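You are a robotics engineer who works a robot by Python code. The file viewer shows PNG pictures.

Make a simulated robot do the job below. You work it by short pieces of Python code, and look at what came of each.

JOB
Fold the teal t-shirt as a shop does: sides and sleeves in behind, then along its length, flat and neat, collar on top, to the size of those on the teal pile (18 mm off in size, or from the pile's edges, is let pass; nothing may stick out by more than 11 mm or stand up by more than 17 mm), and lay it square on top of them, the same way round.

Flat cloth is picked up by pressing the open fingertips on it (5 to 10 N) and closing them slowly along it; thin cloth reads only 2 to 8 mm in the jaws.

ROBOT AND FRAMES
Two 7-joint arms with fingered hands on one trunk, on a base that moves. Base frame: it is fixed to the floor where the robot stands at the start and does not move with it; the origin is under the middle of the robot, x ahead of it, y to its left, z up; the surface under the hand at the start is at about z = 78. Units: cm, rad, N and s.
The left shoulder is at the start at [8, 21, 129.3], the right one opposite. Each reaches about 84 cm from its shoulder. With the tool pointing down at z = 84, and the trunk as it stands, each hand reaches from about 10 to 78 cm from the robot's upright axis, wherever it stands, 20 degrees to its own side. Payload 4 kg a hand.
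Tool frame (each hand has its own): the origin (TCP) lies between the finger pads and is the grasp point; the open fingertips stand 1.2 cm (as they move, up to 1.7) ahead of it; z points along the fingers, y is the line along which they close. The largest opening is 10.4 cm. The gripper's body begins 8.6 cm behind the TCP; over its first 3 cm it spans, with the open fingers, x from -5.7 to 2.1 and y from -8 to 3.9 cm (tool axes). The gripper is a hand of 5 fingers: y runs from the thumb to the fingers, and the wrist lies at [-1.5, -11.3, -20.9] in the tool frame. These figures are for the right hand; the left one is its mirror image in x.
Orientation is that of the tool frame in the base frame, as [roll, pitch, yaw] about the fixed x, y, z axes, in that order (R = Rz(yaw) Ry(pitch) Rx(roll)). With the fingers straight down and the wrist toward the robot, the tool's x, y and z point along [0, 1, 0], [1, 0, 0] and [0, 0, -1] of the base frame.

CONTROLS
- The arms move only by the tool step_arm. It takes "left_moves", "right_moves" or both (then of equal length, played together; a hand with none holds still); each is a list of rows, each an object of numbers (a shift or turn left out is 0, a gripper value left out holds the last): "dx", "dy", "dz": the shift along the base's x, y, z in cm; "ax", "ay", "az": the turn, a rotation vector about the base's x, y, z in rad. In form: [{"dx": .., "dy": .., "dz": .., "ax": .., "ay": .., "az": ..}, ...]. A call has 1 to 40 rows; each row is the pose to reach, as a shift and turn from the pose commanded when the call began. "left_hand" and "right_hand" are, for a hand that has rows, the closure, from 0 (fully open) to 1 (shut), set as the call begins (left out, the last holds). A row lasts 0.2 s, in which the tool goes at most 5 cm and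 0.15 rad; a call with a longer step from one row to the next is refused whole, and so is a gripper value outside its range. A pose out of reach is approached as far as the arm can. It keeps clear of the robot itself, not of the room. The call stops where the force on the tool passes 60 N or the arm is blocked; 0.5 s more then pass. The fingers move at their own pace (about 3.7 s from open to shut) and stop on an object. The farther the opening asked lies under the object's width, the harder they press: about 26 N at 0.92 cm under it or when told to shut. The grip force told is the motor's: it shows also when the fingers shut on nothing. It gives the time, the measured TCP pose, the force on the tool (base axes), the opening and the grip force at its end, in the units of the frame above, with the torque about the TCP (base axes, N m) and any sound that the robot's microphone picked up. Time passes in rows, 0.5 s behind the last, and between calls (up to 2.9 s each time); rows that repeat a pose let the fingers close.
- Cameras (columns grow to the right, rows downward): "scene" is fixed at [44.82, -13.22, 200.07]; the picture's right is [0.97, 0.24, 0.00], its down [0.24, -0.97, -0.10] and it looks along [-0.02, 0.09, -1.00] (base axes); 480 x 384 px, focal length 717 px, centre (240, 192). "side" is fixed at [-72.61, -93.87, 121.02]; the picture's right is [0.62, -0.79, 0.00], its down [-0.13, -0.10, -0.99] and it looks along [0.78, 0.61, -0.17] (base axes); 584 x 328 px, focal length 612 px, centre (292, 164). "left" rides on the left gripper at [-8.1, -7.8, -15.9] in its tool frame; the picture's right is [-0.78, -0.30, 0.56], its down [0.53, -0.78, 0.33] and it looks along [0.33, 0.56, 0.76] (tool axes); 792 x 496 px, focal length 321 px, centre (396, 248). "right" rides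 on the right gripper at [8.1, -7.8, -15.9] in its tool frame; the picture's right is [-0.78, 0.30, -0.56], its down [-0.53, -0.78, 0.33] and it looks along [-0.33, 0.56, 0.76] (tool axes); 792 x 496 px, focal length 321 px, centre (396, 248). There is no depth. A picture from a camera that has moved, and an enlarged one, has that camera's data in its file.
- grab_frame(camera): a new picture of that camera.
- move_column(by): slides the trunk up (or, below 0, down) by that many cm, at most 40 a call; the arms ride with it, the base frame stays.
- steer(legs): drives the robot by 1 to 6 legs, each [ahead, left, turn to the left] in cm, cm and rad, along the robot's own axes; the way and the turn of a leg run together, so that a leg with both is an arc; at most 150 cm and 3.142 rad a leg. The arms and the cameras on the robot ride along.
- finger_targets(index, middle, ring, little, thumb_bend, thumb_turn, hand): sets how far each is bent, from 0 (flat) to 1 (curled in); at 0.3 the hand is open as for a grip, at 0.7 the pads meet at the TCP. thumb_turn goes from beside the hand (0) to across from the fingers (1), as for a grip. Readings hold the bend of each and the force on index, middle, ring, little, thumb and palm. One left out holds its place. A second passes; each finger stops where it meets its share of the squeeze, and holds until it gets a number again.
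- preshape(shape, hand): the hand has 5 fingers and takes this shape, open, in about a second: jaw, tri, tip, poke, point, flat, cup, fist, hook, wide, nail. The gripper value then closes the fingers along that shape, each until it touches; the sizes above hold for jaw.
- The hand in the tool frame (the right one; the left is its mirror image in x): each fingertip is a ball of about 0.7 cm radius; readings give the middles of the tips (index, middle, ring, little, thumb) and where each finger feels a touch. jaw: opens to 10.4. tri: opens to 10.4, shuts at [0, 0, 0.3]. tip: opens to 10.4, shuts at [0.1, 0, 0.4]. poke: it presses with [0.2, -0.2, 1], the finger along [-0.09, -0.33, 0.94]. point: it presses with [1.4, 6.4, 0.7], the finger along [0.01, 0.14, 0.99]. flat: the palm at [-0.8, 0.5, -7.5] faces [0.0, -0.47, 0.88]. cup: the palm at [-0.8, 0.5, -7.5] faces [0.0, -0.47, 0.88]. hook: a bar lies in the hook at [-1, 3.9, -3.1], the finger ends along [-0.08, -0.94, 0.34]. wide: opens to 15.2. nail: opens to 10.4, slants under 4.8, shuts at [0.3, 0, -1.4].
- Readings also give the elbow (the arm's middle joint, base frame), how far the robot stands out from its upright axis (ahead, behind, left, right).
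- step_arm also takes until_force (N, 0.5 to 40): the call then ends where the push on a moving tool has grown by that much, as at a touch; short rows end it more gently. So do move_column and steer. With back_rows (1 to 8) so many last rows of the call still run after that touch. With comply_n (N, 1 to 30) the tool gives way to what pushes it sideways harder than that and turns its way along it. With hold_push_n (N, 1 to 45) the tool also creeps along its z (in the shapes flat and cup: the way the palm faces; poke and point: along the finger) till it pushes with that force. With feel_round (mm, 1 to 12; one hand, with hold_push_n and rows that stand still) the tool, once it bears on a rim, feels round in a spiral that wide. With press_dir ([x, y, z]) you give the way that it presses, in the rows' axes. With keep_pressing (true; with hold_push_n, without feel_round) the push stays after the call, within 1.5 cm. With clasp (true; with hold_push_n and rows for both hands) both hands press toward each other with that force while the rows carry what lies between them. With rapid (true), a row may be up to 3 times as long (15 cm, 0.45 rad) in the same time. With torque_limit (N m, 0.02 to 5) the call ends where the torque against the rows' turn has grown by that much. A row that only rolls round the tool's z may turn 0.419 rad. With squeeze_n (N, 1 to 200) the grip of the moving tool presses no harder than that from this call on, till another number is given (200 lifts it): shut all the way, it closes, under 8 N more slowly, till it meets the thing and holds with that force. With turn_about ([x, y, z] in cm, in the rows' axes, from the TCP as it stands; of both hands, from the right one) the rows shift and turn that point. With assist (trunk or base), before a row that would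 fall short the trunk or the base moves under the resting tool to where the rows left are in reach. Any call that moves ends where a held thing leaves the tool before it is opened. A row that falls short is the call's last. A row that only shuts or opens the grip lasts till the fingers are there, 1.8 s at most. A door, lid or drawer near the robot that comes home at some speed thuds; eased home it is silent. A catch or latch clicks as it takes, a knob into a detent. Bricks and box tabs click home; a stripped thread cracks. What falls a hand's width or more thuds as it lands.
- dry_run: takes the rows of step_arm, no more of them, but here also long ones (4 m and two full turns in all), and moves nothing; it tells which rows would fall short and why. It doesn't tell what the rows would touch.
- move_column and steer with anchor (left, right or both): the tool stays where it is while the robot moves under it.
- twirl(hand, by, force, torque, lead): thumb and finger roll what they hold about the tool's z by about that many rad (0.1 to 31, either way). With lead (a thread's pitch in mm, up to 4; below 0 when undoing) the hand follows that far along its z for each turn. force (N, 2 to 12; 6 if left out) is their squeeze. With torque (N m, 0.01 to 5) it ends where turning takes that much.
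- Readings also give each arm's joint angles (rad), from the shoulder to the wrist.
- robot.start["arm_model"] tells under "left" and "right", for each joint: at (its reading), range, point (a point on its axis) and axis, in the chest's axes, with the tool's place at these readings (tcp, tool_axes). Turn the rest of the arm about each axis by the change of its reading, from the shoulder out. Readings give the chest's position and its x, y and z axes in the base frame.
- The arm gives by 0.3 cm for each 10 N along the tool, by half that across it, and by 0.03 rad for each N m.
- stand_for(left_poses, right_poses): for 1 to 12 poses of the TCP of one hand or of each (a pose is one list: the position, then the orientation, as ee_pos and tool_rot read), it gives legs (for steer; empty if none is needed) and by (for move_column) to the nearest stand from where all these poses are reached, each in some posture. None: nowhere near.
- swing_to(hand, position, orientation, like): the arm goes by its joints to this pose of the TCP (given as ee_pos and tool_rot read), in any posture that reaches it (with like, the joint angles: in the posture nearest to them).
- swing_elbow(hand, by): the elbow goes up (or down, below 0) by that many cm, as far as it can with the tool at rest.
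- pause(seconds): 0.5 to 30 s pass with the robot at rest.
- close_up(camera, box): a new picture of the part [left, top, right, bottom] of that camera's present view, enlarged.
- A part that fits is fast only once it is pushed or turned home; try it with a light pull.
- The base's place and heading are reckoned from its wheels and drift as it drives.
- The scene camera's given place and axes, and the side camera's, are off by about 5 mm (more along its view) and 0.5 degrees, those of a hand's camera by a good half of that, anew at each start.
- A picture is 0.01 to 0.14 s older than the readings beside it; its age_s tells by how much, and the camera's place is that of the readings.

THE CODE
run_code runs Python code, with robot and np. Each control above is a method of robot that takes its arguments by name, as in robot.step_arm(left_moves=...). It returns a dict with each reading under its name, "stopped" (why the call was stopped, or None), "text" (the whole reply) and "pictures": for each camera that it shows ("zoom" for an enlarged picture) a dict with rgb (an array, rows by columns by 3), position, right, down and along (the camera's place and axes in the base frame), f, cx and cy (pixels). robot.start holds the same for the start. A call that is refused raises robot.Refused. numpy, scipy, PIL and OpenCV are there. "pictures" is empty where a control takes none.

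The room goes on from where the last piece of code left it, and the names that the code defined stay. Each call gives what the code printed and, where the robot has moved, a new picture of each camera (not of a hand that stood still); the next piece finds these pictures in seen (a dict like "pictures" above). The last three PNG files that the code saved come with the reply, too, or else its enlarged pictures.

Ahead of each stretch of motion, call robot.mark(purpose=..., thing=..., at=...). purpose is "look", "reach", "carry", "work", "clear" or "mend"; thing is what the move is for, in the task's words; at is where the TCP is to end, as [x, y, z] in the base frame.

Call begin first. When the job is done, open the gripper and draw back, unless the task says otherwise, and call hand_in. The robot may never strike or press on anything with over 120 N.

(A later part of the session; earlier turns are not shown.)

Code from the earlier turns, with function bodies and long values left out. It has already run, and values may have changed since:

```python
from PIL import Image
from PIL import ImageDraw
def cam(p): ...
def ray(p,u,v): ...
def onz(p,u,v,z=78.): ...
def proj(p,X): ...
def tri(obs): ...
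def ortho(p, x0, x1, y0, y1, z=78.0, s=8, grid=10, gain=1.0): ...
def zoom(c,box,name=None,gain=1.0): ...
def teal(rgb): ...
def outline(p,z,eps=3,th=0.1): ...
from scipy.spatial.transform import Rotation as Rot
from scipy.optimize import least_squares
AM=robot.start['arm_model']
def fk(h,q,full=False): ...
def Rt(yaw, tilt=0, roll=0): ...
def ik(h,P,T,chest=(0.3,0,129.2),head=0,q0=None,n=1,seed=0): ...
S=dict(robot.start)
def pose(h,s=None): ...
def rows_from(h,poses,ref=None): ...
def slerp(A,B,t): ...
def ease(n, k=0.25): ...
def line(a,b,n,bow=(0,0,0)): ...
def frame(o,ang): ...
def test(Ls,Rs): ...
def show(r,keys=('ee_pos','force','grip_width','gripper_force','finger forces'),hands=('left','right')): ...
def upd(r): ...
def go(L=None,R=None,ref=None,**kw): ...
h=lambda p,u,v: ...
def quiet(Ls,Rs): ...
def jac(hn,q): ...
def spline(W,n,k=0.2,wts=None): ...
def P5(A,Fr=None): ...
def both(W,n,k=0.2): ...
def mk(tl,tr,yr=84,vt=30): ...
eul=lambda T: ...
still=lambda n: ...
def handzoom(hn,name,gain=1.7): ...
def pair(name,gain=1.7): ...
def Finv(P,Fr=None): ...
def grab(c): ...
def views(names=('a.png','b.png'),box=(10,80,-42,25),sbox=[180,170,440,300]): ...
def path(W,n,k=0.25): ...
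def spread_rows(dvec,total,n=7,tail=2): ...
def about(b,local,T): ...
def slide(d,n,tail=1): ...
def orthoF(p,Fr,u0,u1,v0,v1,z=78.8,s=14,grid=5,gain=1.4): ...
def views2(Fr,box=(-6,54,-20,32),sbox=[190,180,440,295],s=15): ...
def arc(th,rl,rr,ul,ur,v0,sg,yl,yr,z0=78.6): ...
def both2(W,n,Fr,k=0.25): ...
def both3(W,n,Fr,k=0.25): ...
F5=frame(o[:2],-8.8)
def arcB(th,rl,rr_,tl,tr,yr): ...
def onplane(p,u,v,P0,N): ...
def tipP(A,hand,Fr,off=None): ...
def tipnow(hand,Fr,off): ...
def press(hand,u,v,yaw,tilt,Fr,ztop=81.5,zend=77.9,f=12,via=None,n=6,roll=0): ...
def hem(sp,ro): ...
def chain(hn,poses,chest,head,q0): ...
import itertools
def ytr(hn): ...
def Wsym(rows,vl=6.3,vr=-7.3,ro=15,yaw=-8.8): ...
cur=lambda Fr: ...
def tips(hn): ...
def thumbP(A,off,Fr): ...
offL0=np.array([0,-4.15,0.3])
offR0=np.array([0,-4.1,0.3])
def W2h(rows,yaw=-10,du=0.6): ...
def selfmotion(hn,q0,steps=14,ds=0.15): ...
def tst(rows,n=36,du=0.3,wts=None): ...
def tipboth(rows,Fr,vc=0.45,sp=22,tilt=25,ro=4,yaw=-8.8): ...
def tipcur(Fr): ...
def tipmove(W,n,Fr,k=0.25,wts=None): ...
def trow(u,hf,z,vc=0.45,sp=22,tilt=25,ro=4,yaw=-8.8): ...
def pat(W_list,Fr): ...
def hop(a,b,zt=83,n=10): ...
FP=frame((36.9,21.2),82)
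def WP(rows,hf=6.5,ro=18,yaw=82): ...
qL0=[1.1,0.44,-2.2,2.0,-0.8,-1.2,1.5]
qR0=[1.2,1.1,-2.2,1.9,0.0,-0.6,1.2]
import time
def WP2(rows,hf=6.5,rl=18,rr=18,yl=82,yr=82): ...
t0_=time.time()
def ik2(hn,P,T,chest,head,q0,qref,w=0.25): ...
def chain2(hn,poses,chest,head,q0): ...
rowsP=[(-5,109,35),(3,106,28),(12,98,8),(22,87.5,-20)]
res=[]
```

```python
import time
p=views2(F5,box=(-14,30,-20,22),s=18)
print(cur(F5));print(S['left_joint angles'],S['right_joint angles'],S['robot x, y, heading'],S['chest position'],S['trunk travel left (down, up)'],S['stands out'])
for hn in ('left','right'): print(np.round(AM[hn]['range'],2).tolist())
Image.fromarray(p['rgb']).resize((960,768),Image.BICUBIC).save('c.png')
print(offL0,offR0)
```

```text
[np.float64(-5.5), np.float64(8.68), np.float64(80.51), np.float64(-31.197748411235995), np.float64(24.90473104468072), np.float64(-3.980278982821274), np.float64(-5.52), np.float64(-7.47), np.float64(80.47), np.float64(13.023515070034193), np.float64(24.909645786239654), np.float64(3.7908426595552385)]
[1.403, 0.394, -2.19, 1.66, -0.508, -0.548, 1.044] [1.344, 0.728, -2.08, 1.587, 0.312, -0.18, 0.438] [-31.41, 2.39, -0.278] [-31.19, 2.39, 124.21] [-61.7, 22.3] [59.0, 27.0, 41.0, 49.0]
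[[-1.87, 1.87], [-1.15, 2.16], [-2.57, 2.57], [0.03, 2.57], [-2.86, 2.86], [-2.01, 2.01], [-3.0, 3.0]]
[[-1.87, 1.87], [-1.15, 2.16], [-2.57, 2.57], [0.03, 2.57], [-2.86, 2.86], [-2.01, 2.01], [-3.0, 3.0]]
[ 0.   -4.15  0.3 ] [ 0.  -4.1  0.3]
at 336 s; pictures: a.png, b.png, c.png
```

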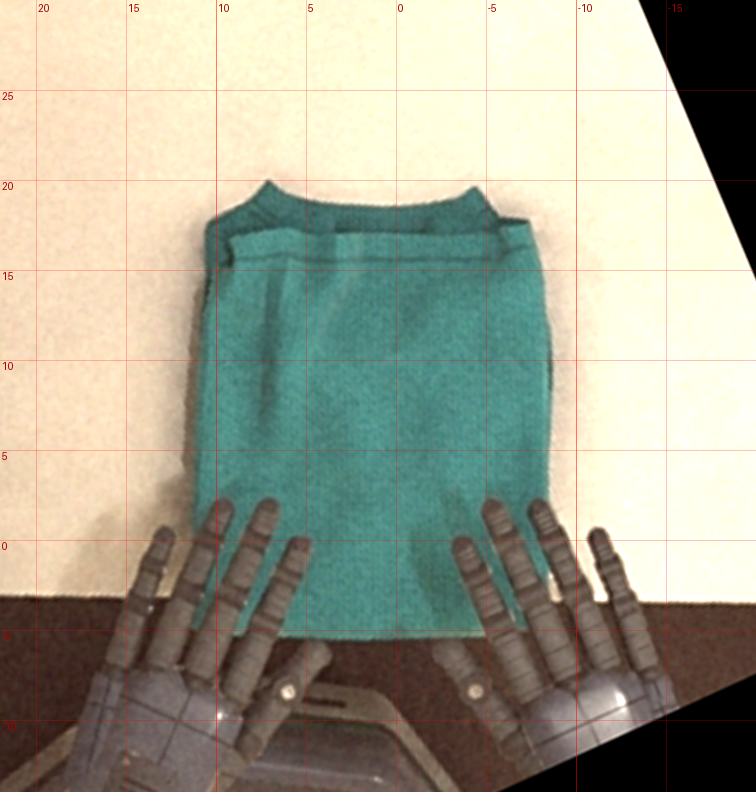

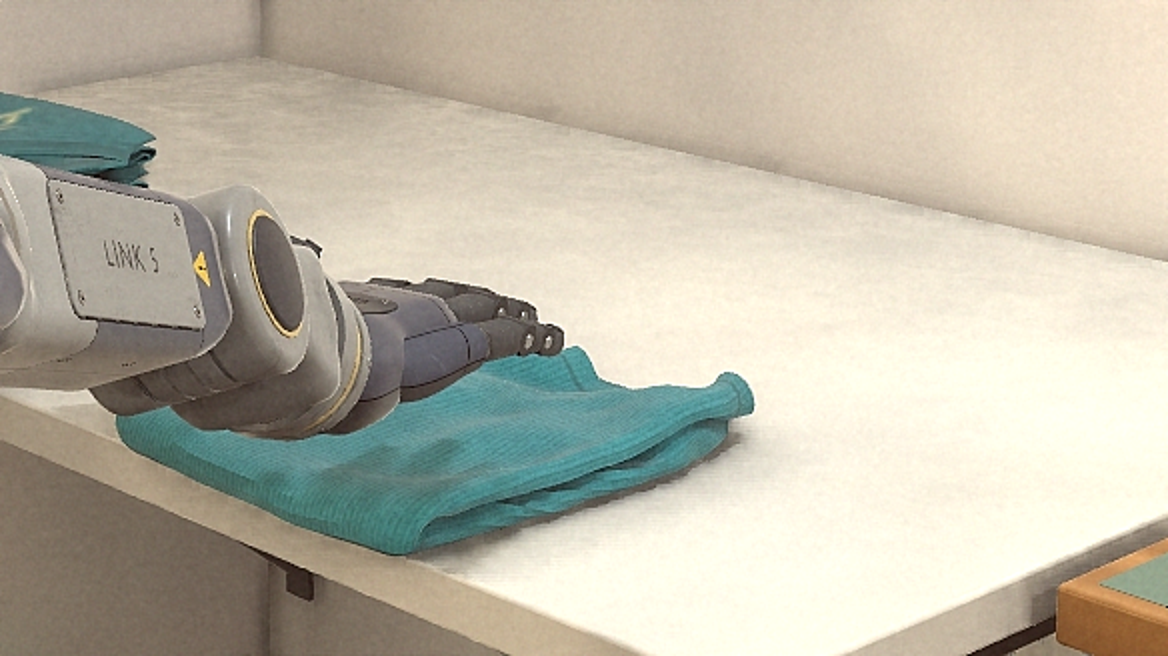

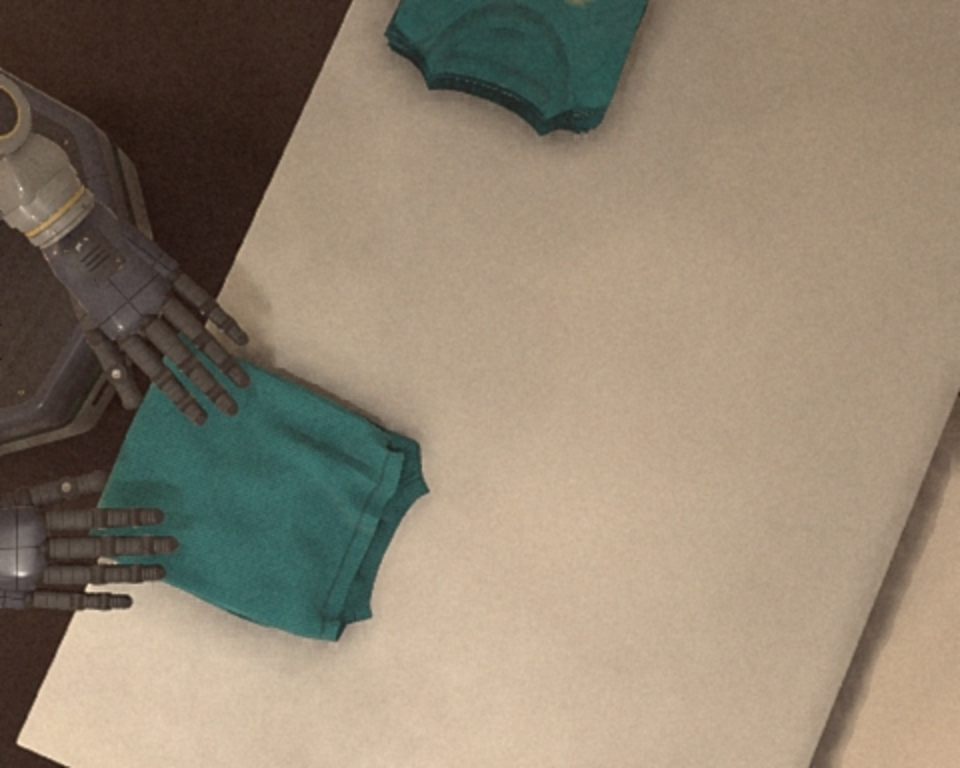

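```python
qL=np.array(S['left_joint angles']);qR=np.array(S['right_joint angles'])
c0=cur(F5)
for hn in ('left','right'): print(hn,[Finv(t,F5).tolist() for t in tips(hn)])
for zc in (124.2,116,110,104,98):
  for tl in (60,70,80,88):
    W=np.array([c0,[-6,7.3,80.5,-9,tl,-18,-6,-5.7,80.5,-9,tl,18]],float)
    A=spline(W,8,0.2,[1.0])
    o=[]
    for hn,q0,sl in (('left',qL,slice(0,6)),('right',qR,slice(6,12))):
        r=chain2(hn,P5(A[:,sl],F5),[-31.2,2.4,zc],-0.278,q0)
        o.append('%s e%.2f m%.2f q%s'%(hn[0],max(x[0] for x in r),min(x[1] for x in r),np.round(r[-1][2],1).tolist()))
    print(zc,tl,*o)
pl=grab('left');Image.fromarray(np.clip(pl['rgb']*1.5,0,255).astype(np.uint8)).save('a.png')
zoom('side',[112,172,232,240],'b.png',1.4)
```

```text
left [[1.22, 4.83, 86.75], [3.07, 6.39, 86.65], [3.14, 8.81, 86.59], [1.66, 11.88, 86.58], [-4.18, 4.02, 87.41]]
right [[1.19, -3.73, 86.88], [3.12, -5.19, 86.59], [3.08, -7.67, 86.54], [1.58, -10.79, 86.62], [-4.05, -2.89, 87.32]]
124.2 60 l e0.00 m0.22 q[0.8, 0.4, -2.3, 1.1, -1.5, -1.3, 2.5] r e0.01 m0.17 q[1.2, 0.6, -2.4, 1.2, 1.1, 1.0, -0.2]
124.2 70 l e0.00 m0.20 q[0.6, 0.3, -2.1, 0.9, -1.7, -1.4, 2.6] r e0.01 m0.19 q[1.2, 0.4, -2.3, 0.9, 0.8, 1.2, -0.1]
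124.2 80 l e0.00 m0.20 q[0.3, 0.3, -1.8, 0.6, -1.9, -1.6, 2.7] r e0.01 m0.20 q[1.0, 0.2, -1.7, 0.7, 0.4, 1.4, 0.1]
124.2 88 l e0.02 m0.16 q[-0.2, 0.3, -1.4, 0.3, -1.8, -1.8, 2.8] r e0.02 m0.21 q[0.4, 0.3, -1.1, 0.3, 0.4, 1.7, 0.1]
116 60 l e0.00 m0.22 q[0.9, 0.6, -2.3, 1.5, -1.4, -1.3, 2.2] r e0.01 m0.11 q[1.2, 0.8, -2.5, 1.5, -1.7, -1.0, 2.7]
116 70 l e0.00 m0.20 q[0.8, 0.5, -2.3, 1.3, -1.6, -1.4, 2.3] r e0.01 m0.11 q[1.1, 0.8, -2.5, 1.4, -1.8, -1.2, 2.8]
116 80 l e0.00 m0.19 q[0.8, 0.4, -2.2, 1.1, -1.8, -1.5, 2.4] r e0.01 m0.17 q[1.2, 0.5, -2.3, 1.2, 0.9, 1.2, -0.2]
116 88 l e0.00 m0.18 q[0.7, 0.4, -2.1, 1.0, -2.0, -1.6, 2.5] r e0.02 m0.17 q[1.2, 0.4, -2.1, 1.0, 0.6, 1.4, -0.1]
110 60 l e0.00 m0.26 q[0.9, 0.6, -2.3, 1.7, -1.3, -1.3, 2.1] r e0.01 m0.16 q[1.3, 0.9, -2.4, 1.8, -1.6, -0.9, 2.5]
110 70 l e0.00 m0.23 q[0.9, 0.6, -2.3, 1.6, -1.5, -1.4, 2.2] r e0.01 m0.13 q[1.2, 0.9, -2.4, 1.6, -1.8, -1.1, 2.6]
110 80 l e0.00 m0.22 q[0.9, 0.5, -2.3, 1.4, -1.8, -1.4, 2.3] r e0.01 m0.14 q[1.1, 0.8, -2.4, 1.4, -1.9, -1.3, 2.7]
110 88 l e0.00 m0.21 q[0.8, 0.5, -2.2, 1.3, -1.9, -1.5, 2.4] r e0.01 m0.14 q[1.0, 0.7, -2.4, 1.3, -2.0, -1.4, 2.8]
104 60 l e0.00 m0.34 q[0.9, 0.7, -2.2, 1.9, -1.2, -1.3, 1.9] r e0.01 m0.26 q[1.3, 0.9, -2.3, 1.9, -1.5, -0.8, 2.3]
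104 70 l e0.00 m0.29 q[0.9, 0.7, -2.3, 1.8, -1.5, -1.3, 2.0] r e0.01 m0.20 q[1.3, 0.9, -2.4, 1.8, -1.7, -1.0, 2.5]
104 80 l e0.00 m0.27 q[0.9, 0.6, -2.3, 1.6, -1.7, -1.4, 2.1] r e0.01 m0.19 q[1.2, 0.9, -2.4, 1.7, -1.9, -1.2, 2.6]
104 88 l e0.00 m0.26 q[0.9, 0.6, -2.2, 1.5, -1.8, -1.4, 2.2] r e0.01 m0.23 q[1.3, 0.7, -2.3, 1.5, 1.0, 1.2, -0.4]
98 60 l e0.00 m0.32 q[0.9, 0.7, -2.1, 2.1, -1.1, -1.2, 1.6] r e0.01 m0.38 q[1.4, 0.9, -2.2, 2.1, -1.2, -0.6, 2.1]
98 70 l e0.00 m0.32 q[0.9, 0.7, -2.2, 2.0, -1.4, -1.2, 1.8] r e0.01 m0.31 q[1.3, 1.0, -2.3, 2.0, -1.6, -0.8, 2.4]
98 80 l e0.00 m0.32 q[0.9, 0.7, -2.2, 1.8, -1.6, -1.3, 2.0] r e0.01 m0.27 q[1.2, 1.0, -2.3, 1.9, -1.8, -1.0, 2.5]
98 88 l e0.00 m0.32 q[0.9, 0.7, -2.2, 1.7, -1.8, -1.3, 2.1] r e0.01 m0.26 q[1.2, 0.9, -2.3, 1.7, -1.9, -1.2, 2.6]
at 336 s; pictures: a.png, b.png
```

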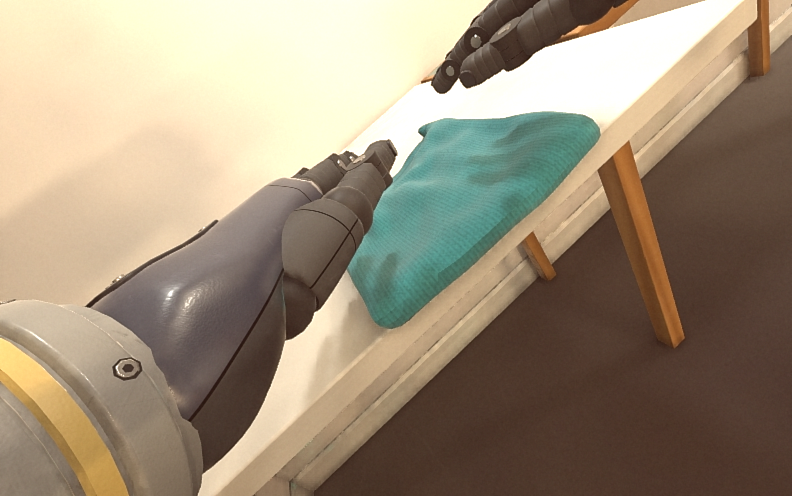

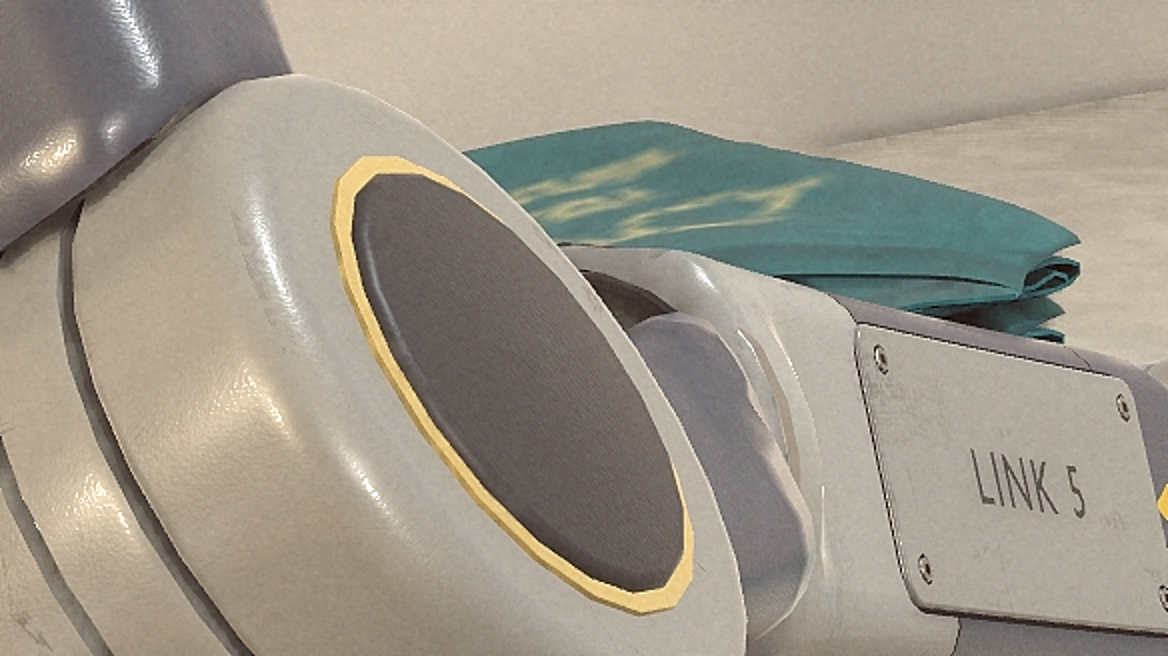

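```python
def appr(tl,u=-8.6,z=79.6,n=14,ro=18,yl=-9,yr=-9):
    c0=np.array(cur(F5),float)
    e=np.array([u,7.3,z,yl,tl,-ro,u,-5.7,z,yr,tl,ro])
    A=spline([c0,e],n,0.2,[1.0])
    return P5(A[:,:6],F5),P5(A[:,6:],F5)
for tl in (64,72,78,84):
    L,R=appr(tl);print(tl,quiet(L,R));print()
```

```text
64 every row is in reach

72 every row is in reach

78 every row is in reach

84 every row is in reach
at 336 s; pictures: scene, side
```

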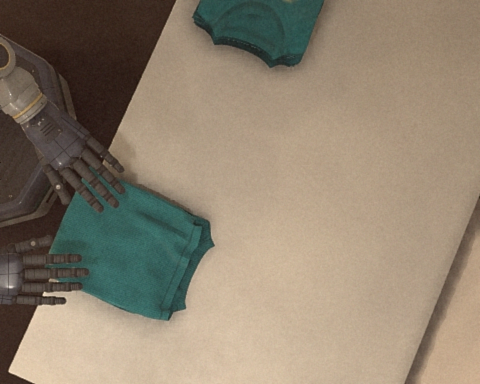

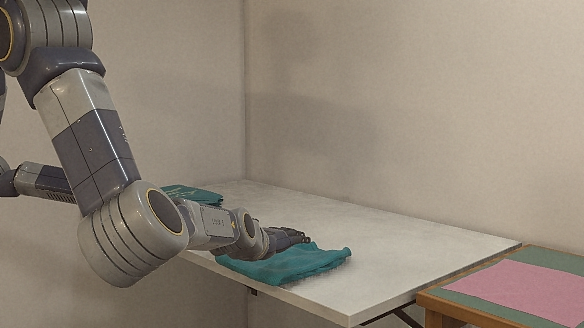

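```python
L,R=appr(82,u=-8.4,z=79.6,n=14)
# check whole sequence: approach, advance, lift
W=np.array([[-8.4,7.3,79.6,-9,82,-18,-8.4,-5.7,79.6,-9,82,18],[-4.8,7.3,79.6,-9,82,-18,-4.8,-5.7,79.6,-9,82,18],[-3,7.3,88,-9,55,-18,-3,-5.7,88,-9,55,18],[4,7.3,100,-9,38,-18,4,-5.7,100,-9,38,18],[10,7.3,112,-9,35,-18,10,-5.7,112,-9,35,18]],float)
L2,R2=both3(W,22,F5)
q=quiet(L+L2,R+R2);print(q)
if q.startswith('every'):
    robot.mark(purpose='reach',thing='teal t-shirt (fold end at the table edge)',at=F5(-4.8,7.3,79.6).tolist())
    go(L,R)
    print(S['left_joint angles'],S['right_joint angles'])
    upd(robot.preshape(shape='jaw',hand='left'));upd(robot.preshape(shape='jaw',hand='right'))
    print(cur(F5))
    for hn in ('left','right'): print(hn,[Finv(t,F5).tolist() for t in tips(hn)],S[hn+'_grip_width'])
    p=views2(F5,box=(-20,24,-20,22),s=18)
```

```text
every row is in reach
t 338.9 stopped None chest [-31.22, 2.39, 124.22]
  left {'ee_pos': [11.99, -7.26, 79.5], 'force': [0.9, -1.7, -1.1], 'grip_width': 0.0, 'gripper_force': 0.0, 'finger forces': [0.0, 0.0, 0.0, 0.0, 0.0, 0.0]}
  right {'ee_pos': [10.06, -20.1, 79.63], 'force': [0.9, -0.8, 2.6], 'grip_width': 9.59, 'gripper_force': 0.1, 'finger forces': [0.0, 0.0, 0.1, 0.0, 0.1, 0.0]}
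[1.819, -0.108, -2.332, 0.541, -2.88, -1.517, 2.929] [1.1, 0.218, -1.791, 0.607, 0.349, 1.489, 0.073]
[np.float64(-8.39), np.float64(7.3), np.float64(79.54), np.float64(-9.851651220327124), np.float64(82.01668817750281), np.float64(-17.165109529108765), np.float64(-8.34), np.float64(-5.73), np.float64(79.63), np.float64(-8.292455685368793), np.float64(81.81873422835316), np.float64(17.582223643985017)]
left [[-7.48, 6.59, 85.4], [-6.77, 8.17, 85.32], [-6.74, 9.93, 85.39], [-8.09, 11.94, 85.05], [-8.99, 7.36, 73.6]] 10.19
right [[-7.44, -5.09, 85.43], [-6.63, -6.64, 85.77], [-6.73, -8.45, 85.78], [-8.15, -10.57, 85.55], [-8.93, -4.72, 74.58]] 10.01
at 341 s; pictures: scene, right, left, side, a.png, b.png
```

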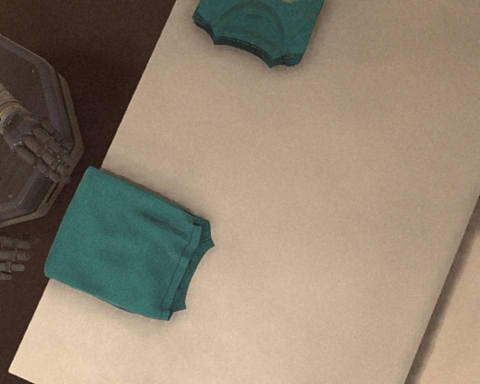

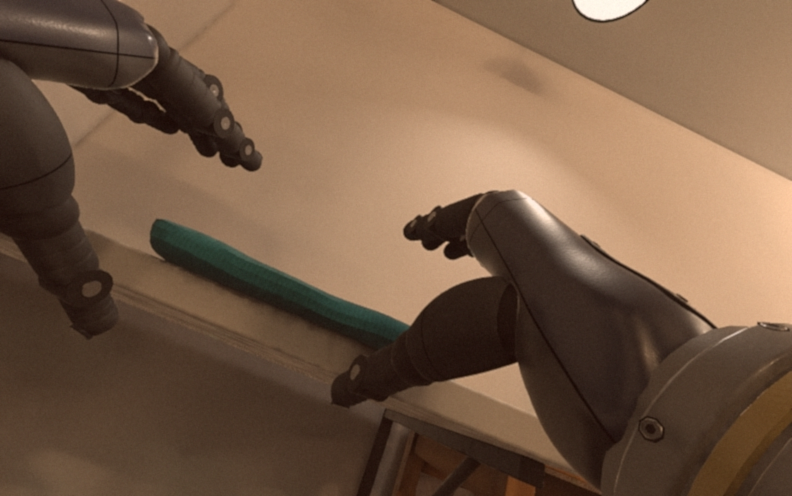

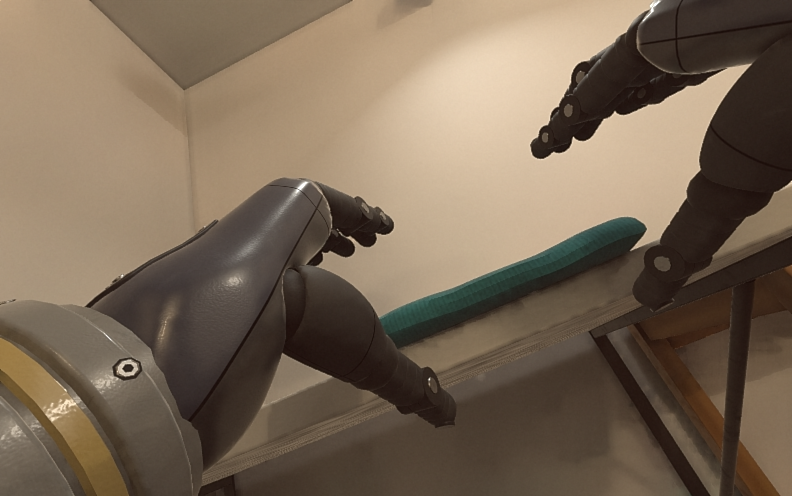

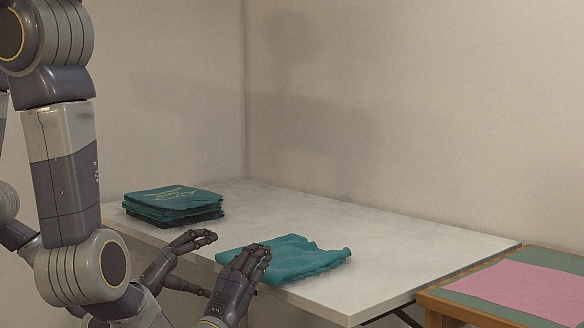

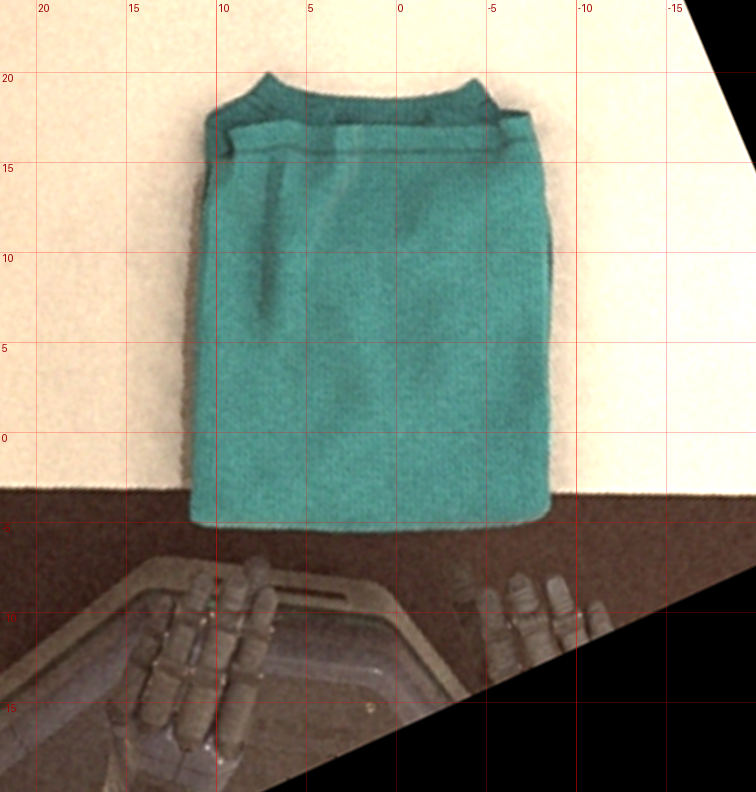

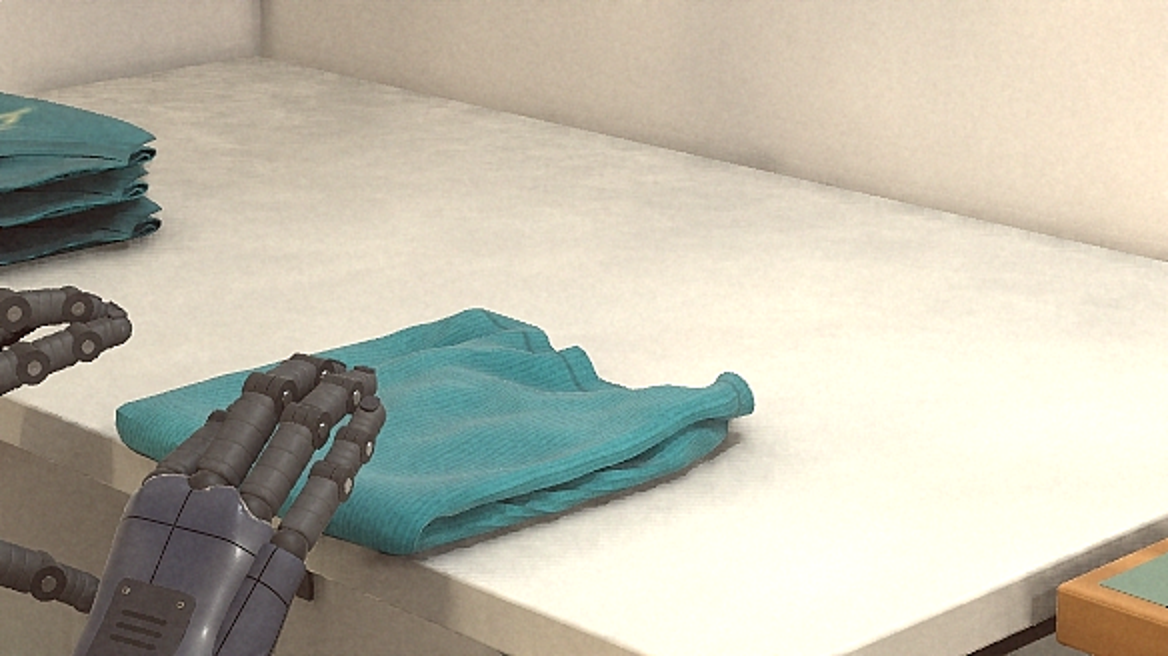

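```python
r=robot.grab_frame(camera='scene');print([k for k in r.keys()][:12])
for hn in ('left','right'): print(hn,S[hn+'_fingertips'],S[hn+'_joint angles'],S[hn+'_elbow'])
pz=zoom('scene',[0,130,150,290])
im=Image.fromarray(np.clip(pz['rgb']*2.2,0,255).astype(np.uint8));sc=1000/im.size[1];im=im.resize((int(im.size[0]*sc),1000),Image.BICUBIC);D=ImageDraw.Draw(im)
a=np.radians(-8.8);dUV=F5(0.25,0.55,0)-F5(0,0,0)
for hn in ('left','right'):
    for t in tips(hn):
        x,y=proj(pz,t+dUV)*sc;rr=0.7*pz['f']/(200-t[2])*sc;D.ellipse([x-rr,y-rr,x+rr,y+rr],outline=(255,255,0))
for v in np.arange(-15,20,2.5):
    x,y=proj(pz,F5(-3.3,v,78))*sc;D.ellipse([x-2,y-2,x+2,y+2],fill=(255,0,0))
im.save('a.png')
ims=[]
for hn in ('left','right'):
    p=grab(hn);I=Image.fromarray(np.clip(p['rgb']*1.8,0,255).astype(np.uint8)).resize((1584,992),Image.BICUBIC);D=ImageDraw.Draw(I)
    for v in np.arange(-15,20,1.):
        for (u,z,c) in ((-3.6,78,(255,0,0)),(-3.6,75.5,(255,0,0)),(-5.6,79.2,(255,255,0))):
            x,y=proj(p,F5(u,v,z))*2;D.ellipse([x-2,y-2,x+2,y+2],fill=c)
    I.crop((600,300,1500,900) if hn=='left' else (84,300,984,900)).save('b.png' if hn=='left' else 'c.png')
```

```text
['stopped', 'text', 'taken', 'pictures']
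left [[-0.63, 5.93, 0.3], [1.09, 5.95, 0.49], [2.77, 6.02, -0.04], [4.28, 5.49, -1.9], [0.12, -5.97, 0.21]] [1.81, -0.103, -2.33, 0.55, -2.873, -1.511, 2.925] [-19.5, 18.8, 94.2]
right [[0.58, 5.87, 0.26], [-1.13, 6.32, 0.49], [-2.82, 6.31, -0.16], [-4.41, 5.88, -2.13], [0.92, -5.08, 0.44]] [1.101, 0.22, -1.791, 0.609, 0.351, 1.487, 0.072] [-30.0, -27.1, 95.0]
at 341 s; pictures: a.png, b.png, c.png
```

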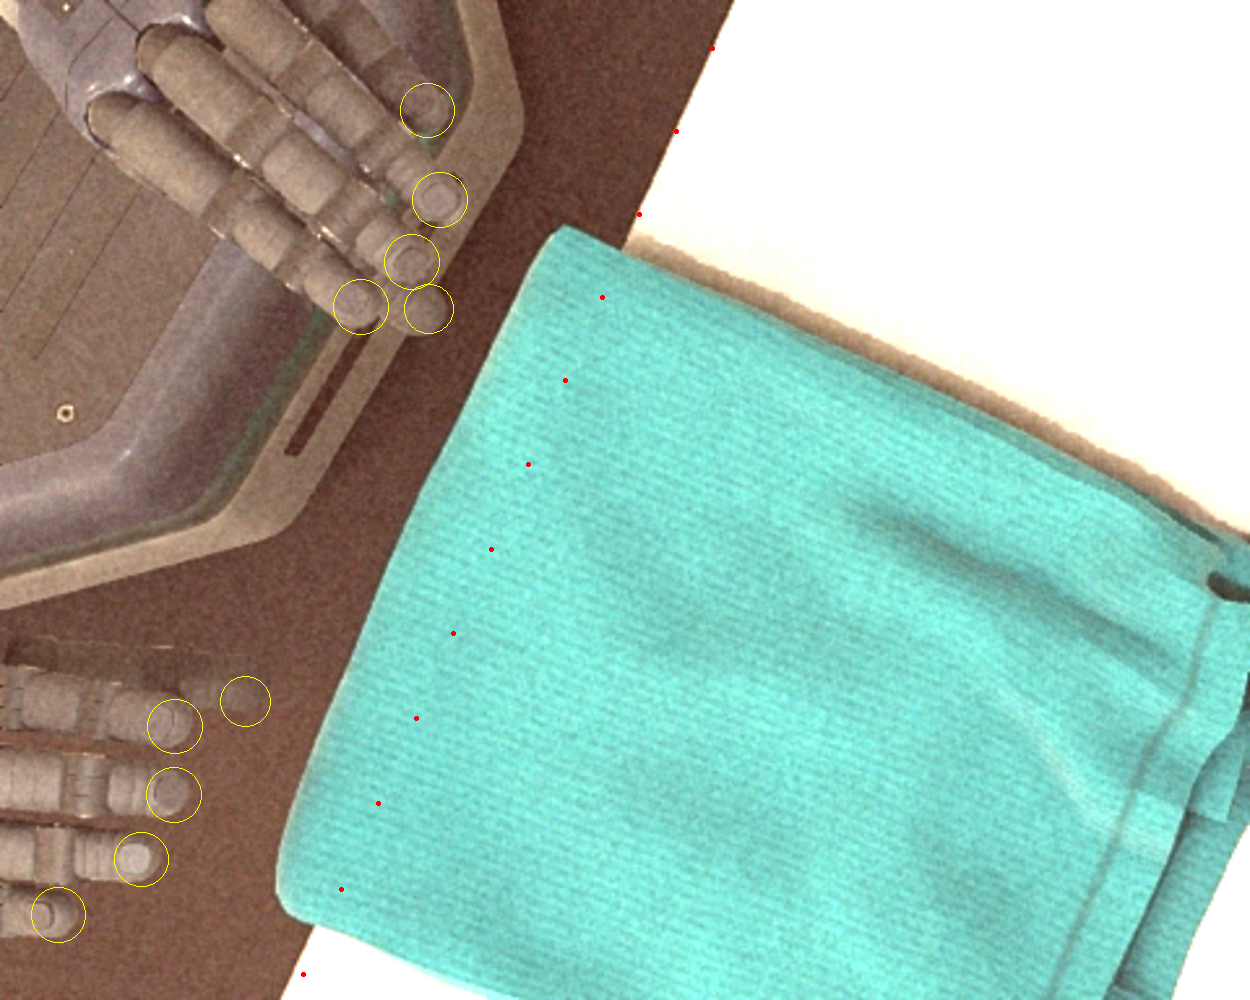

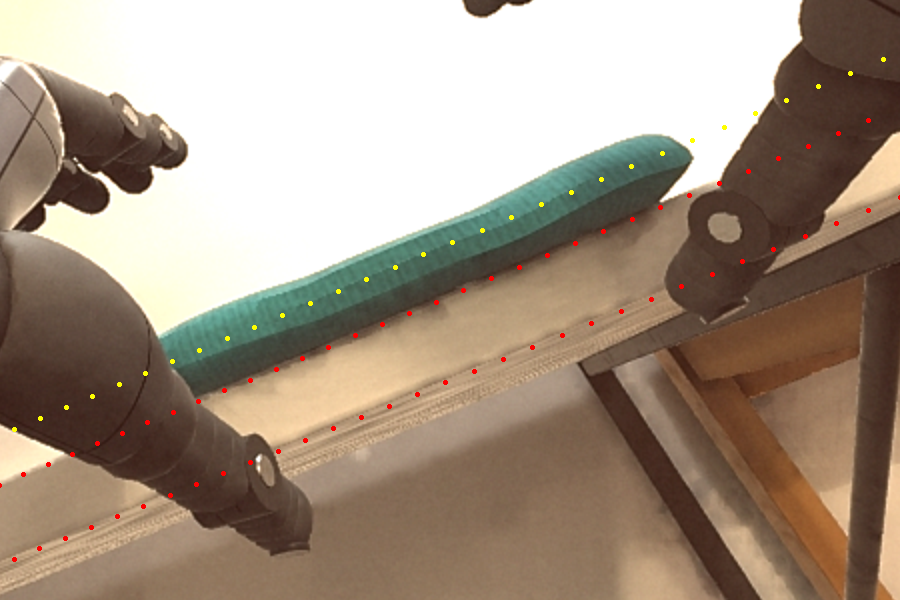

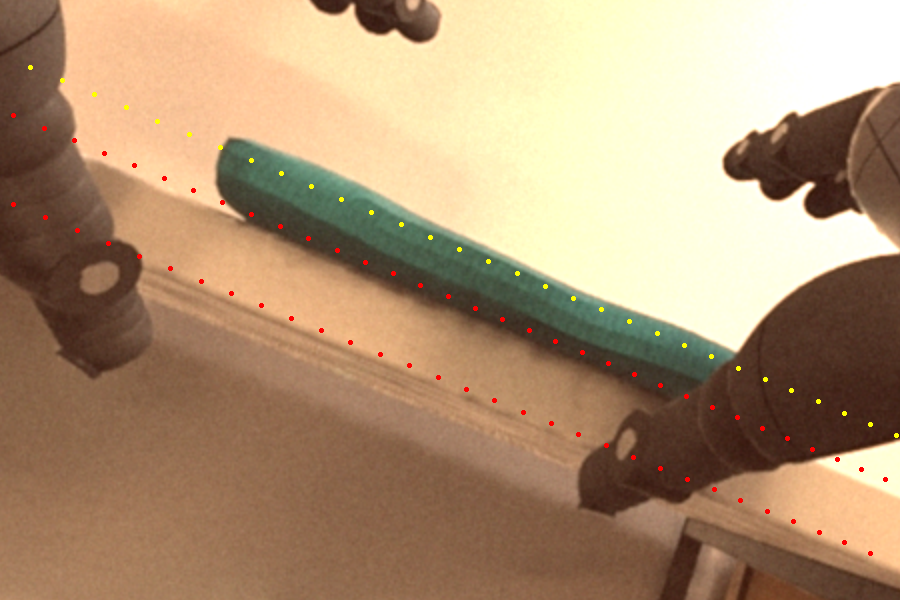

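```python
c0=np.array(cur(F5),float)
e=np.array([-4.42,7.3,79.4,-9,82,-18,-4.55,-5.7,79.4,-9,82,18])
A=spline([c0,e],8,0.3,[1.0]);L,R=P5(A[:,:6],F5),P5(A[:,6:],F5)
L+=L[-1:]*1;R+=R[-1:]*1
q=quiet(L,R);print(q)
if q.startswith('every'):
    robot.mark(purpose='reach',thing='teal t-shirt (fold end at the table edge)',at=F5(-4.42,7.3,79.4).tolist())
    go(L,R,left_hand=0.55,right_hand=0.55,squeeze_n=18)
    print(cur(F5))
    for hn in ('left','right'): print(hn,[Finv(t,F5).tolist() for t in tips(hn)],S[hn+'_joint angles'])
    zoom('left',[330,170,630,420],'a.png',1.9);zoom('right',[162,170,462,420],'b.png',1.9);zoom('scene',[10,140,150,290],'c.png',1.7)
```

```text
left hand would fall short: row 2, 3, 4, 5, 6, 7, 8, 9 (row 2: joint 1, 5 at its end (1 is at the shoulder); short by 0.5 cm and 0.0 rad; another posture of the arm reaches the last pose; with assist the robot looks for a place from which the rows are in reach
at 341 s; pictures: scene, side
```

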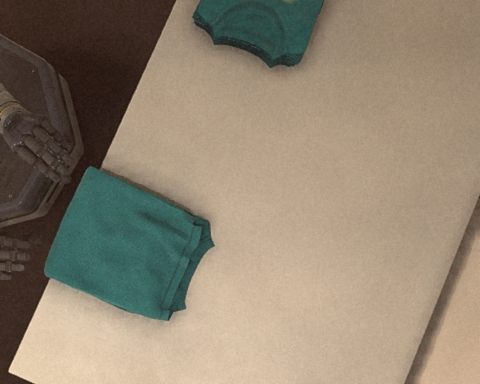

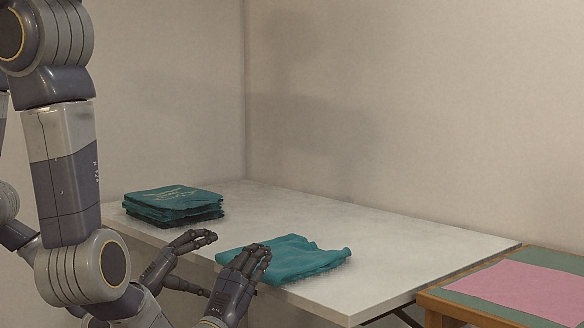

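```python
print(S['chest position'],S['chest axes'])
ch=np.array(S['chest position']);hd=S['robot x, y, heading'][2]
P,T=pose('left');Rc=Rot.from_euler('z',hd).as_matrix()
q=np.array(S['left_joint angles'])
Pl,Tl=fk('left',q)
for q1 in np.arange(1.8,-0.3,-0.15):
    def f(x):
        p,t=fk('left',np.r_[q1,x]);return np.r_[p-Pl,30*Rot.from_matrix(t@Tl.T).as_rotvec()]
    s=least_squares(f,q[1:]);q=np.r_[q1,s.x]
    pts=fk('left',q,True)[2]
    print(np.round(q,2),round(np.linalg.norm(s.fun),3),np.round(ch+Rc@pts[3],1))
```

```text
[-31.22, 2.39, 124.22] [[0.9618, -0.2736, -0.0014], [0.2736, 0.9618, 0.0004], [0.0013, -0.0008, 1.0]]
[ 1.8  -0.1  -2.31  0.55 -2.88 -1.51  2.93] 0.0 [-19.5  18.7  94.3]
[ 1.65 -0.13 -2.06  0.55 -2.99 -1.5   2.96] 0.0 [-20.3  17.9  94.4]
[ 1.5  -0.22 -1.57  0.56 -3.33 -1.5   3.05] 0.046 [-22.1  14.9  95. ]
[ 1.35 -0.18 -1.57  0.61 -3.18 -1.46  3.01] 0.515 [-22.3  16.7  94.7]
[ 1.2  -0.13 -1.57  0.65 -3.03 -1.44  2.96] 0.896 [-21.9  18.6  94.5]
[ 1.05 -0.07 -1.57  0.68 -2.87 -1.43  2.91] 1.159 [-21.   20.3  94.3]
[ 0.9  -0.02 -1.57  0.69 -2.72 -1.44  2.86] 1.283 [-19.6  21.7  94.2]
[ 0.75  0.04 -1.57  0.69 -2.56 -1.47  2.82] 1.261 [-17.9  22.7  94.3]
[ 0.6   0.09 -1.57  0.67 -2.41 -1.51  2.78] 1.095 [-16.1  23.2  94.4]
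[ 0.45  0.14 -1.57  0.64 -2.26 -1.56  2.75] 0.801 [-14.2  23.1  94.6]
[ 0.3   0.19 -1.57  0.6  -2.11 -1.62  2.74] 0.4 [-12.4  22.6  94.8]
[ 0.15  0.18 -1.38  0.55 -2.16 -1.63  2.77] 0.0 [-12.9  21.8  94.7]
[ 0.    0.12 -1.01  0.55 -2.37 -1.58  2.8 ] 0.0 [-15.1  21.4  94.3]
[-0.15  0.1  -0.77  0.55 -2.47 -1.56  2.82] 0.0 [-16.   21.1  94.3]
[-0.3   0.09 -0.56  0.55 -2.53 -1.55  2.84] 0.0 [-16.6  20.8  94.2]
at 341 s; pictures: none, as the robot has not moved
```

```python
o=selfmotion('left',S['left_joint angles'],steps=22,ds=0.15)
for sg in (1,-1):
    print(sg)
    for q,e in o[sg]: print(q,np.round(ch+Rc@e,1))
c0=np.array(cur(F5),float)
def adv(e,n=8):
    A=spline([np.array(cur(F5),float),np.array(e,float)],n,0.3,[1.0]);return P5(A[:,:6],F5),P5(A[:,6:],F5)
for yl,tl,rl in ((-9,82,-18),(-9,78,-18),(-9,74,-18),(-9,82,-14),(-9,82,-22),(-12,80,-18),(-5,80,-18)):
    L,R=adv([-4.42,7.3,79.4,yl,tl,rl,-4.55,-5.7,79.4,-9,82,18]);print(yl,tl,rl,quiet(L,R)[:200])
```

```text
1
[ 1.89 -0.1  -2.45  0.55 -2.83 -1.51  2.91] [-19.2  19.   94.2]
[ 1.98 -0.09 -2.57  0.55 -2.8  -1.52  2.91] [-18.9  19.3  94.2]
[ 2.06 -0.09 -2.69  0.55 -2.77 -1.52  2.9 ] [-18.6  19.5  94.2]
[ 2.15 -0.08 -2.8   0.55 -2.74 -1.52  2.89] [-18.5  19.7  94.2]
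[ 2.24 -0.08 -2.92  0.55 -2.71 -1.53  2.88] [-18.2  19.8  94.2]
[ 2.33 -0.08 -3.04  0.55 -2.68 -1.53  2.88] [-18.   20.   94.2]
[ 2.42 -0.08 -3.15  0.55 -2.66 -1.53  2.87] [-17.7  20.2  94.2]
[ 2.51 -0.08 -3.27  0.55 -2.63 -1.54  2.86] [-17.6  20.3  94.2]
[ 2.6  -0.08 -3.38  0.55 -2.61 -1.54  2.86] [-17.4  20.4  94.2]
[ 2.69 -0.08 -3.5   0.55 -2.58 -1.54  2.85] [-17.1  20.5  94.2]
[ 2.78 -0.09 -3.62  0.55 -2.55 -1.55  2.84] [-16.8  20.7  94.2]
[ 2.87 -0.09 -3.74  0.55 -2.52 -1.55  2.84] [-16.5  20.9  94.2]
[ 2.95 -0.1  -3.85  0.55 -2.48 -1.56  2.83] [-16.1  21.   94.2]
[ 3.03 -0.1  -3.97  0.55 -2.44 -1.57  2.82] [-15.8  21.2  94.3]
[ 3.11 -0.11 -4.09  0.55 -2.4  -1.57  2.81] [-15.3  21.3  94.3]
[ 3.17 -0.13 -4.21  0.55 -2.34 -1.59  2.8 ] [-14.8  21.4  94.4]
[ 3.23 -0.14 -4.33  0.55 -2.28 -1.6   2.79] [-14.1  21.6  94.4]
[ 3.27 -0.16 -4.45  0.55 -2.21 -1.62  2.77] [-13.3  21.7  94.6]
[ 3.3  -0.19 -4.57  0.55 -2.12 -1.64  2.76] [-12.5  21.8  94.7]
[ 3.32 -0.21 -4.67  0.55 -2.03 -1.66  2.75] [-11.6  21.7  94.9]
[ 3.31 -0.24 -4.78  0.55 -1.92 -1.69  2.74] [-10.4  21.6  95.2]
[ 3.3  -0.27 -4.87  0.55 -1.82 -1.71  2.73] [-9.4 21.4 95.4]
-1
[ 1.73 -0.11 -2.21  0.55 -2.92 -1.51  2.94] [-19.9  18.5  94.3]
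[ 1.67 -0.13 -2.09  0.55 -2.97 -1.51  2.95] [-20.2  18.1  94.3]
[ 1.61 -0.14 -1.97  0.55 -3.04 -1.5   2.97] [-20.6  17.5  94.4]
[ 1.56 -0.16 -1.85  0.55 -3.11 -1.5   2.99] [-21.   17.   94.5]
[ 1.53 -0.18 -1.74  0.55 -3.19 -1.5   3.01] [-21.5  16.1  94.7]
[ 1.52 -0.21 -1.63  0.55 -3.29 -1.5   3.04] [-21.9  15.3  94.9]
[ 1.51 -0.24 -1.53  0.55 -3.39 -1.51  3.07] [-22.2  14.4  95.1]
[ 1.53 -0.27 -1.43  0.55 -3.5  -1.52  3.1 ] [-22.5  13.3  95.4]
[ 1.55 -0.3  -1.34  0.55 -3.61 -1.53  3.12] [-22.6  12.2  95.7]
[ 1.57 -0.33 -1.26  0.55 -3.72 -1.55  3.15] [-22.6  11.1  96. ]
[ 1.6  -0.36 -1.18  0.55 -3.83 -1.57  3.18] [-22.5  10.   96.4]
[ 1.64 -0.39 -1.1   0.55 -3.95 -1.59  3.2 ] [-22.2   8.9  96.8]
[ 1.68 -0.41 -1.02  0.55 -4.06 -1.61  3.22] [-21.9   7.8  97.2]
[ 1.73 -0.44 -0.94  0.55 -4.18 -1.64  3.24] [-21.3   6.8  97.6]
[ 1.77 -0.47 -0.87  0.55 -4.29 -1.67  3.25] [-20.6   5.9  98. ]
[ 1.82 -0.49 -0.8   0.55 -4.4  -1.7   3.27] [-19.8   5.1  98.4]
[ 1.87 -0.51 -0.72  0.55 -4.52 -1.73  3.27] [-19.    4.3  98.9]
[ 1.92 -0.54 -0.65  0.55 -4.63 -1.76  3.28] [-18.    3.7  99.2]
[ 1.97 -0.55 -0.58  0.55 -4.75 -1.79  3.28] [-17.    3.2  99.6]
[ 2.02 -0.57 -0.51  0.55 -4.87 -1.83  3.28] [-15.9   2.9  99.9]
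[ 2.07 -0.59 -0.44  0.55 -4.98 -1.86  3.27] [-14.7   2.6 100.2]
[ 2.13 -0.6  -0.37  0.55 -5.1  -1.89  3.26] [-13.6   2.6 100.5]
-9 82 -18 left hand would fall short: row 2, 3, 4, 5, 6, 7, 8 (row 2: joint 1, 5 at its end (1 is at the shoulder); short by 0.5 cm and 0.0 rad; another posture of the arm reaches the last pose; with assist the
-9 78 -18 left hand would fall short: row 4, 5, 6, 7, 8 (row 4: joint 1, 5 at its end (1 is at the shoulder); short by 0.8 cm and 0.0 rad; another posture of the arm reaches the last pose; with assist the robot
-9 74 -18 every row is in reach
-9 82 -14 left hand would fall short: row 3, 4, 5, 6, 7, 8 (row 3: joint 1, 5 at its end (1 is at the shoulder); short by 0.8 cm and 0.017 rad; another posture of the arm reaches the last pose; with assist the 
-9 82 -22 left hand would fall short: row 2, 3, 4, 5, 6, 7, 8 (row 2: joint 1, 5 at its end (1 is at the shoulder); short by 0.5 cm and 0.017 rad; another posture of the arm reaches the last pose; with assist t
-12 80 -18 left hand would fall short: row 3, 4, 5, 6, 7, 8 (row 3: joint 1, 5 at its end (1 is at the shoulder); short by 0.8 cm and 0.017 rad; another posture of the arm reaches the last pose; with assist the 
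-5 80 -18 left hand would fall short: row 3, 4, 5, 6, 7, 8 (row 3: joint 1, 5 at its end (1 is at the shoulder); short by 0.7 cm and 0.017 rad; another posture of the arm reaches the last pose; with assist the
at 341 s; pictures: scene, side
```

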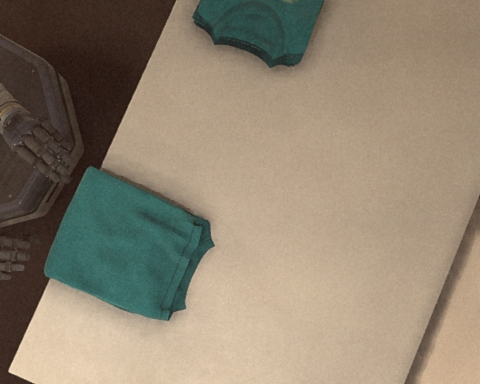

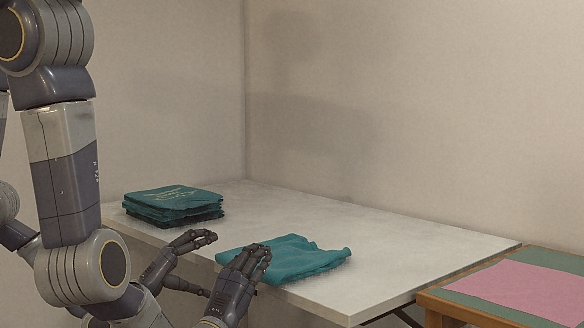

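```python
for tl,tr in ((74,78),(72,76),(70,74)):
    e=[-4.2,7.3,79.4,-9,tl,-18,-4.4,-5.7,79.4,-9,tr,18]
    L,R=adv(e)
    W=np.array([e,[-3,7.3,88,-9,52,-18,-3,-5.7,88,-9,52,18],[4,7.3,100,-9,38,-18,4,-5.7,100,-9,38,18],[10,7.3,112,-9,35,-18,10,-5.7,112,-9,35,18]],float)
    L2,R2=both3(W,20,F5)
    print(tl,quiet(L+L2,R+R2)[:400])
print(robot.dry_run(left_moves=rows_from('left',L+L2))['text'])
```

```text
74 left hand would fall short: row 25, 26, 27, 28 (row 25: joint 1, 2 at its end (1 is at the shoulder); short by 1.9 cm and 0.0 rad; another posture of the arm reaches the last pose; with assist the robot looks for a place from which the rows are in reach)
72 left hand would fall short: row 25, 26, 27, 28 (row 25: joint 1, 2 at its end (1 is at the shoulder); short by 1.9 cm and 0.0 rad; another posture of the arm reaches the last pose; with assist the robot looks for a place from which the rows are in reach)
70 left hand would fall short: row 25, 26, 27, 28 (row 25: joint 1, 2 at its end (1 is at the shoulder); short by 1.9 cm and 0.0 rad; another posture of the arm reaches the last pose; with assist the robot looks for a place from which the rows are in reach)
left hand would fall short: row 25, 26, 27, 28 (row 25: joint 1, 2 at its end (1 is at the shoulder); short by 1.9 cm and 0.0 rad; another posture of the arm reaches the last pose; with assist the robot looks for a place from which the rows are in reach)
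left fingertips at the last pose, as now bent (base frame): [[34.9, -11.4, 115.3], [35.6, -9.9, 114.9], [36.0, -8.2, 114.7], [35.2, -6.1, 115.5], [25.4, -9.3, 108.4]]
at 341 s; pictures: scene, side
```

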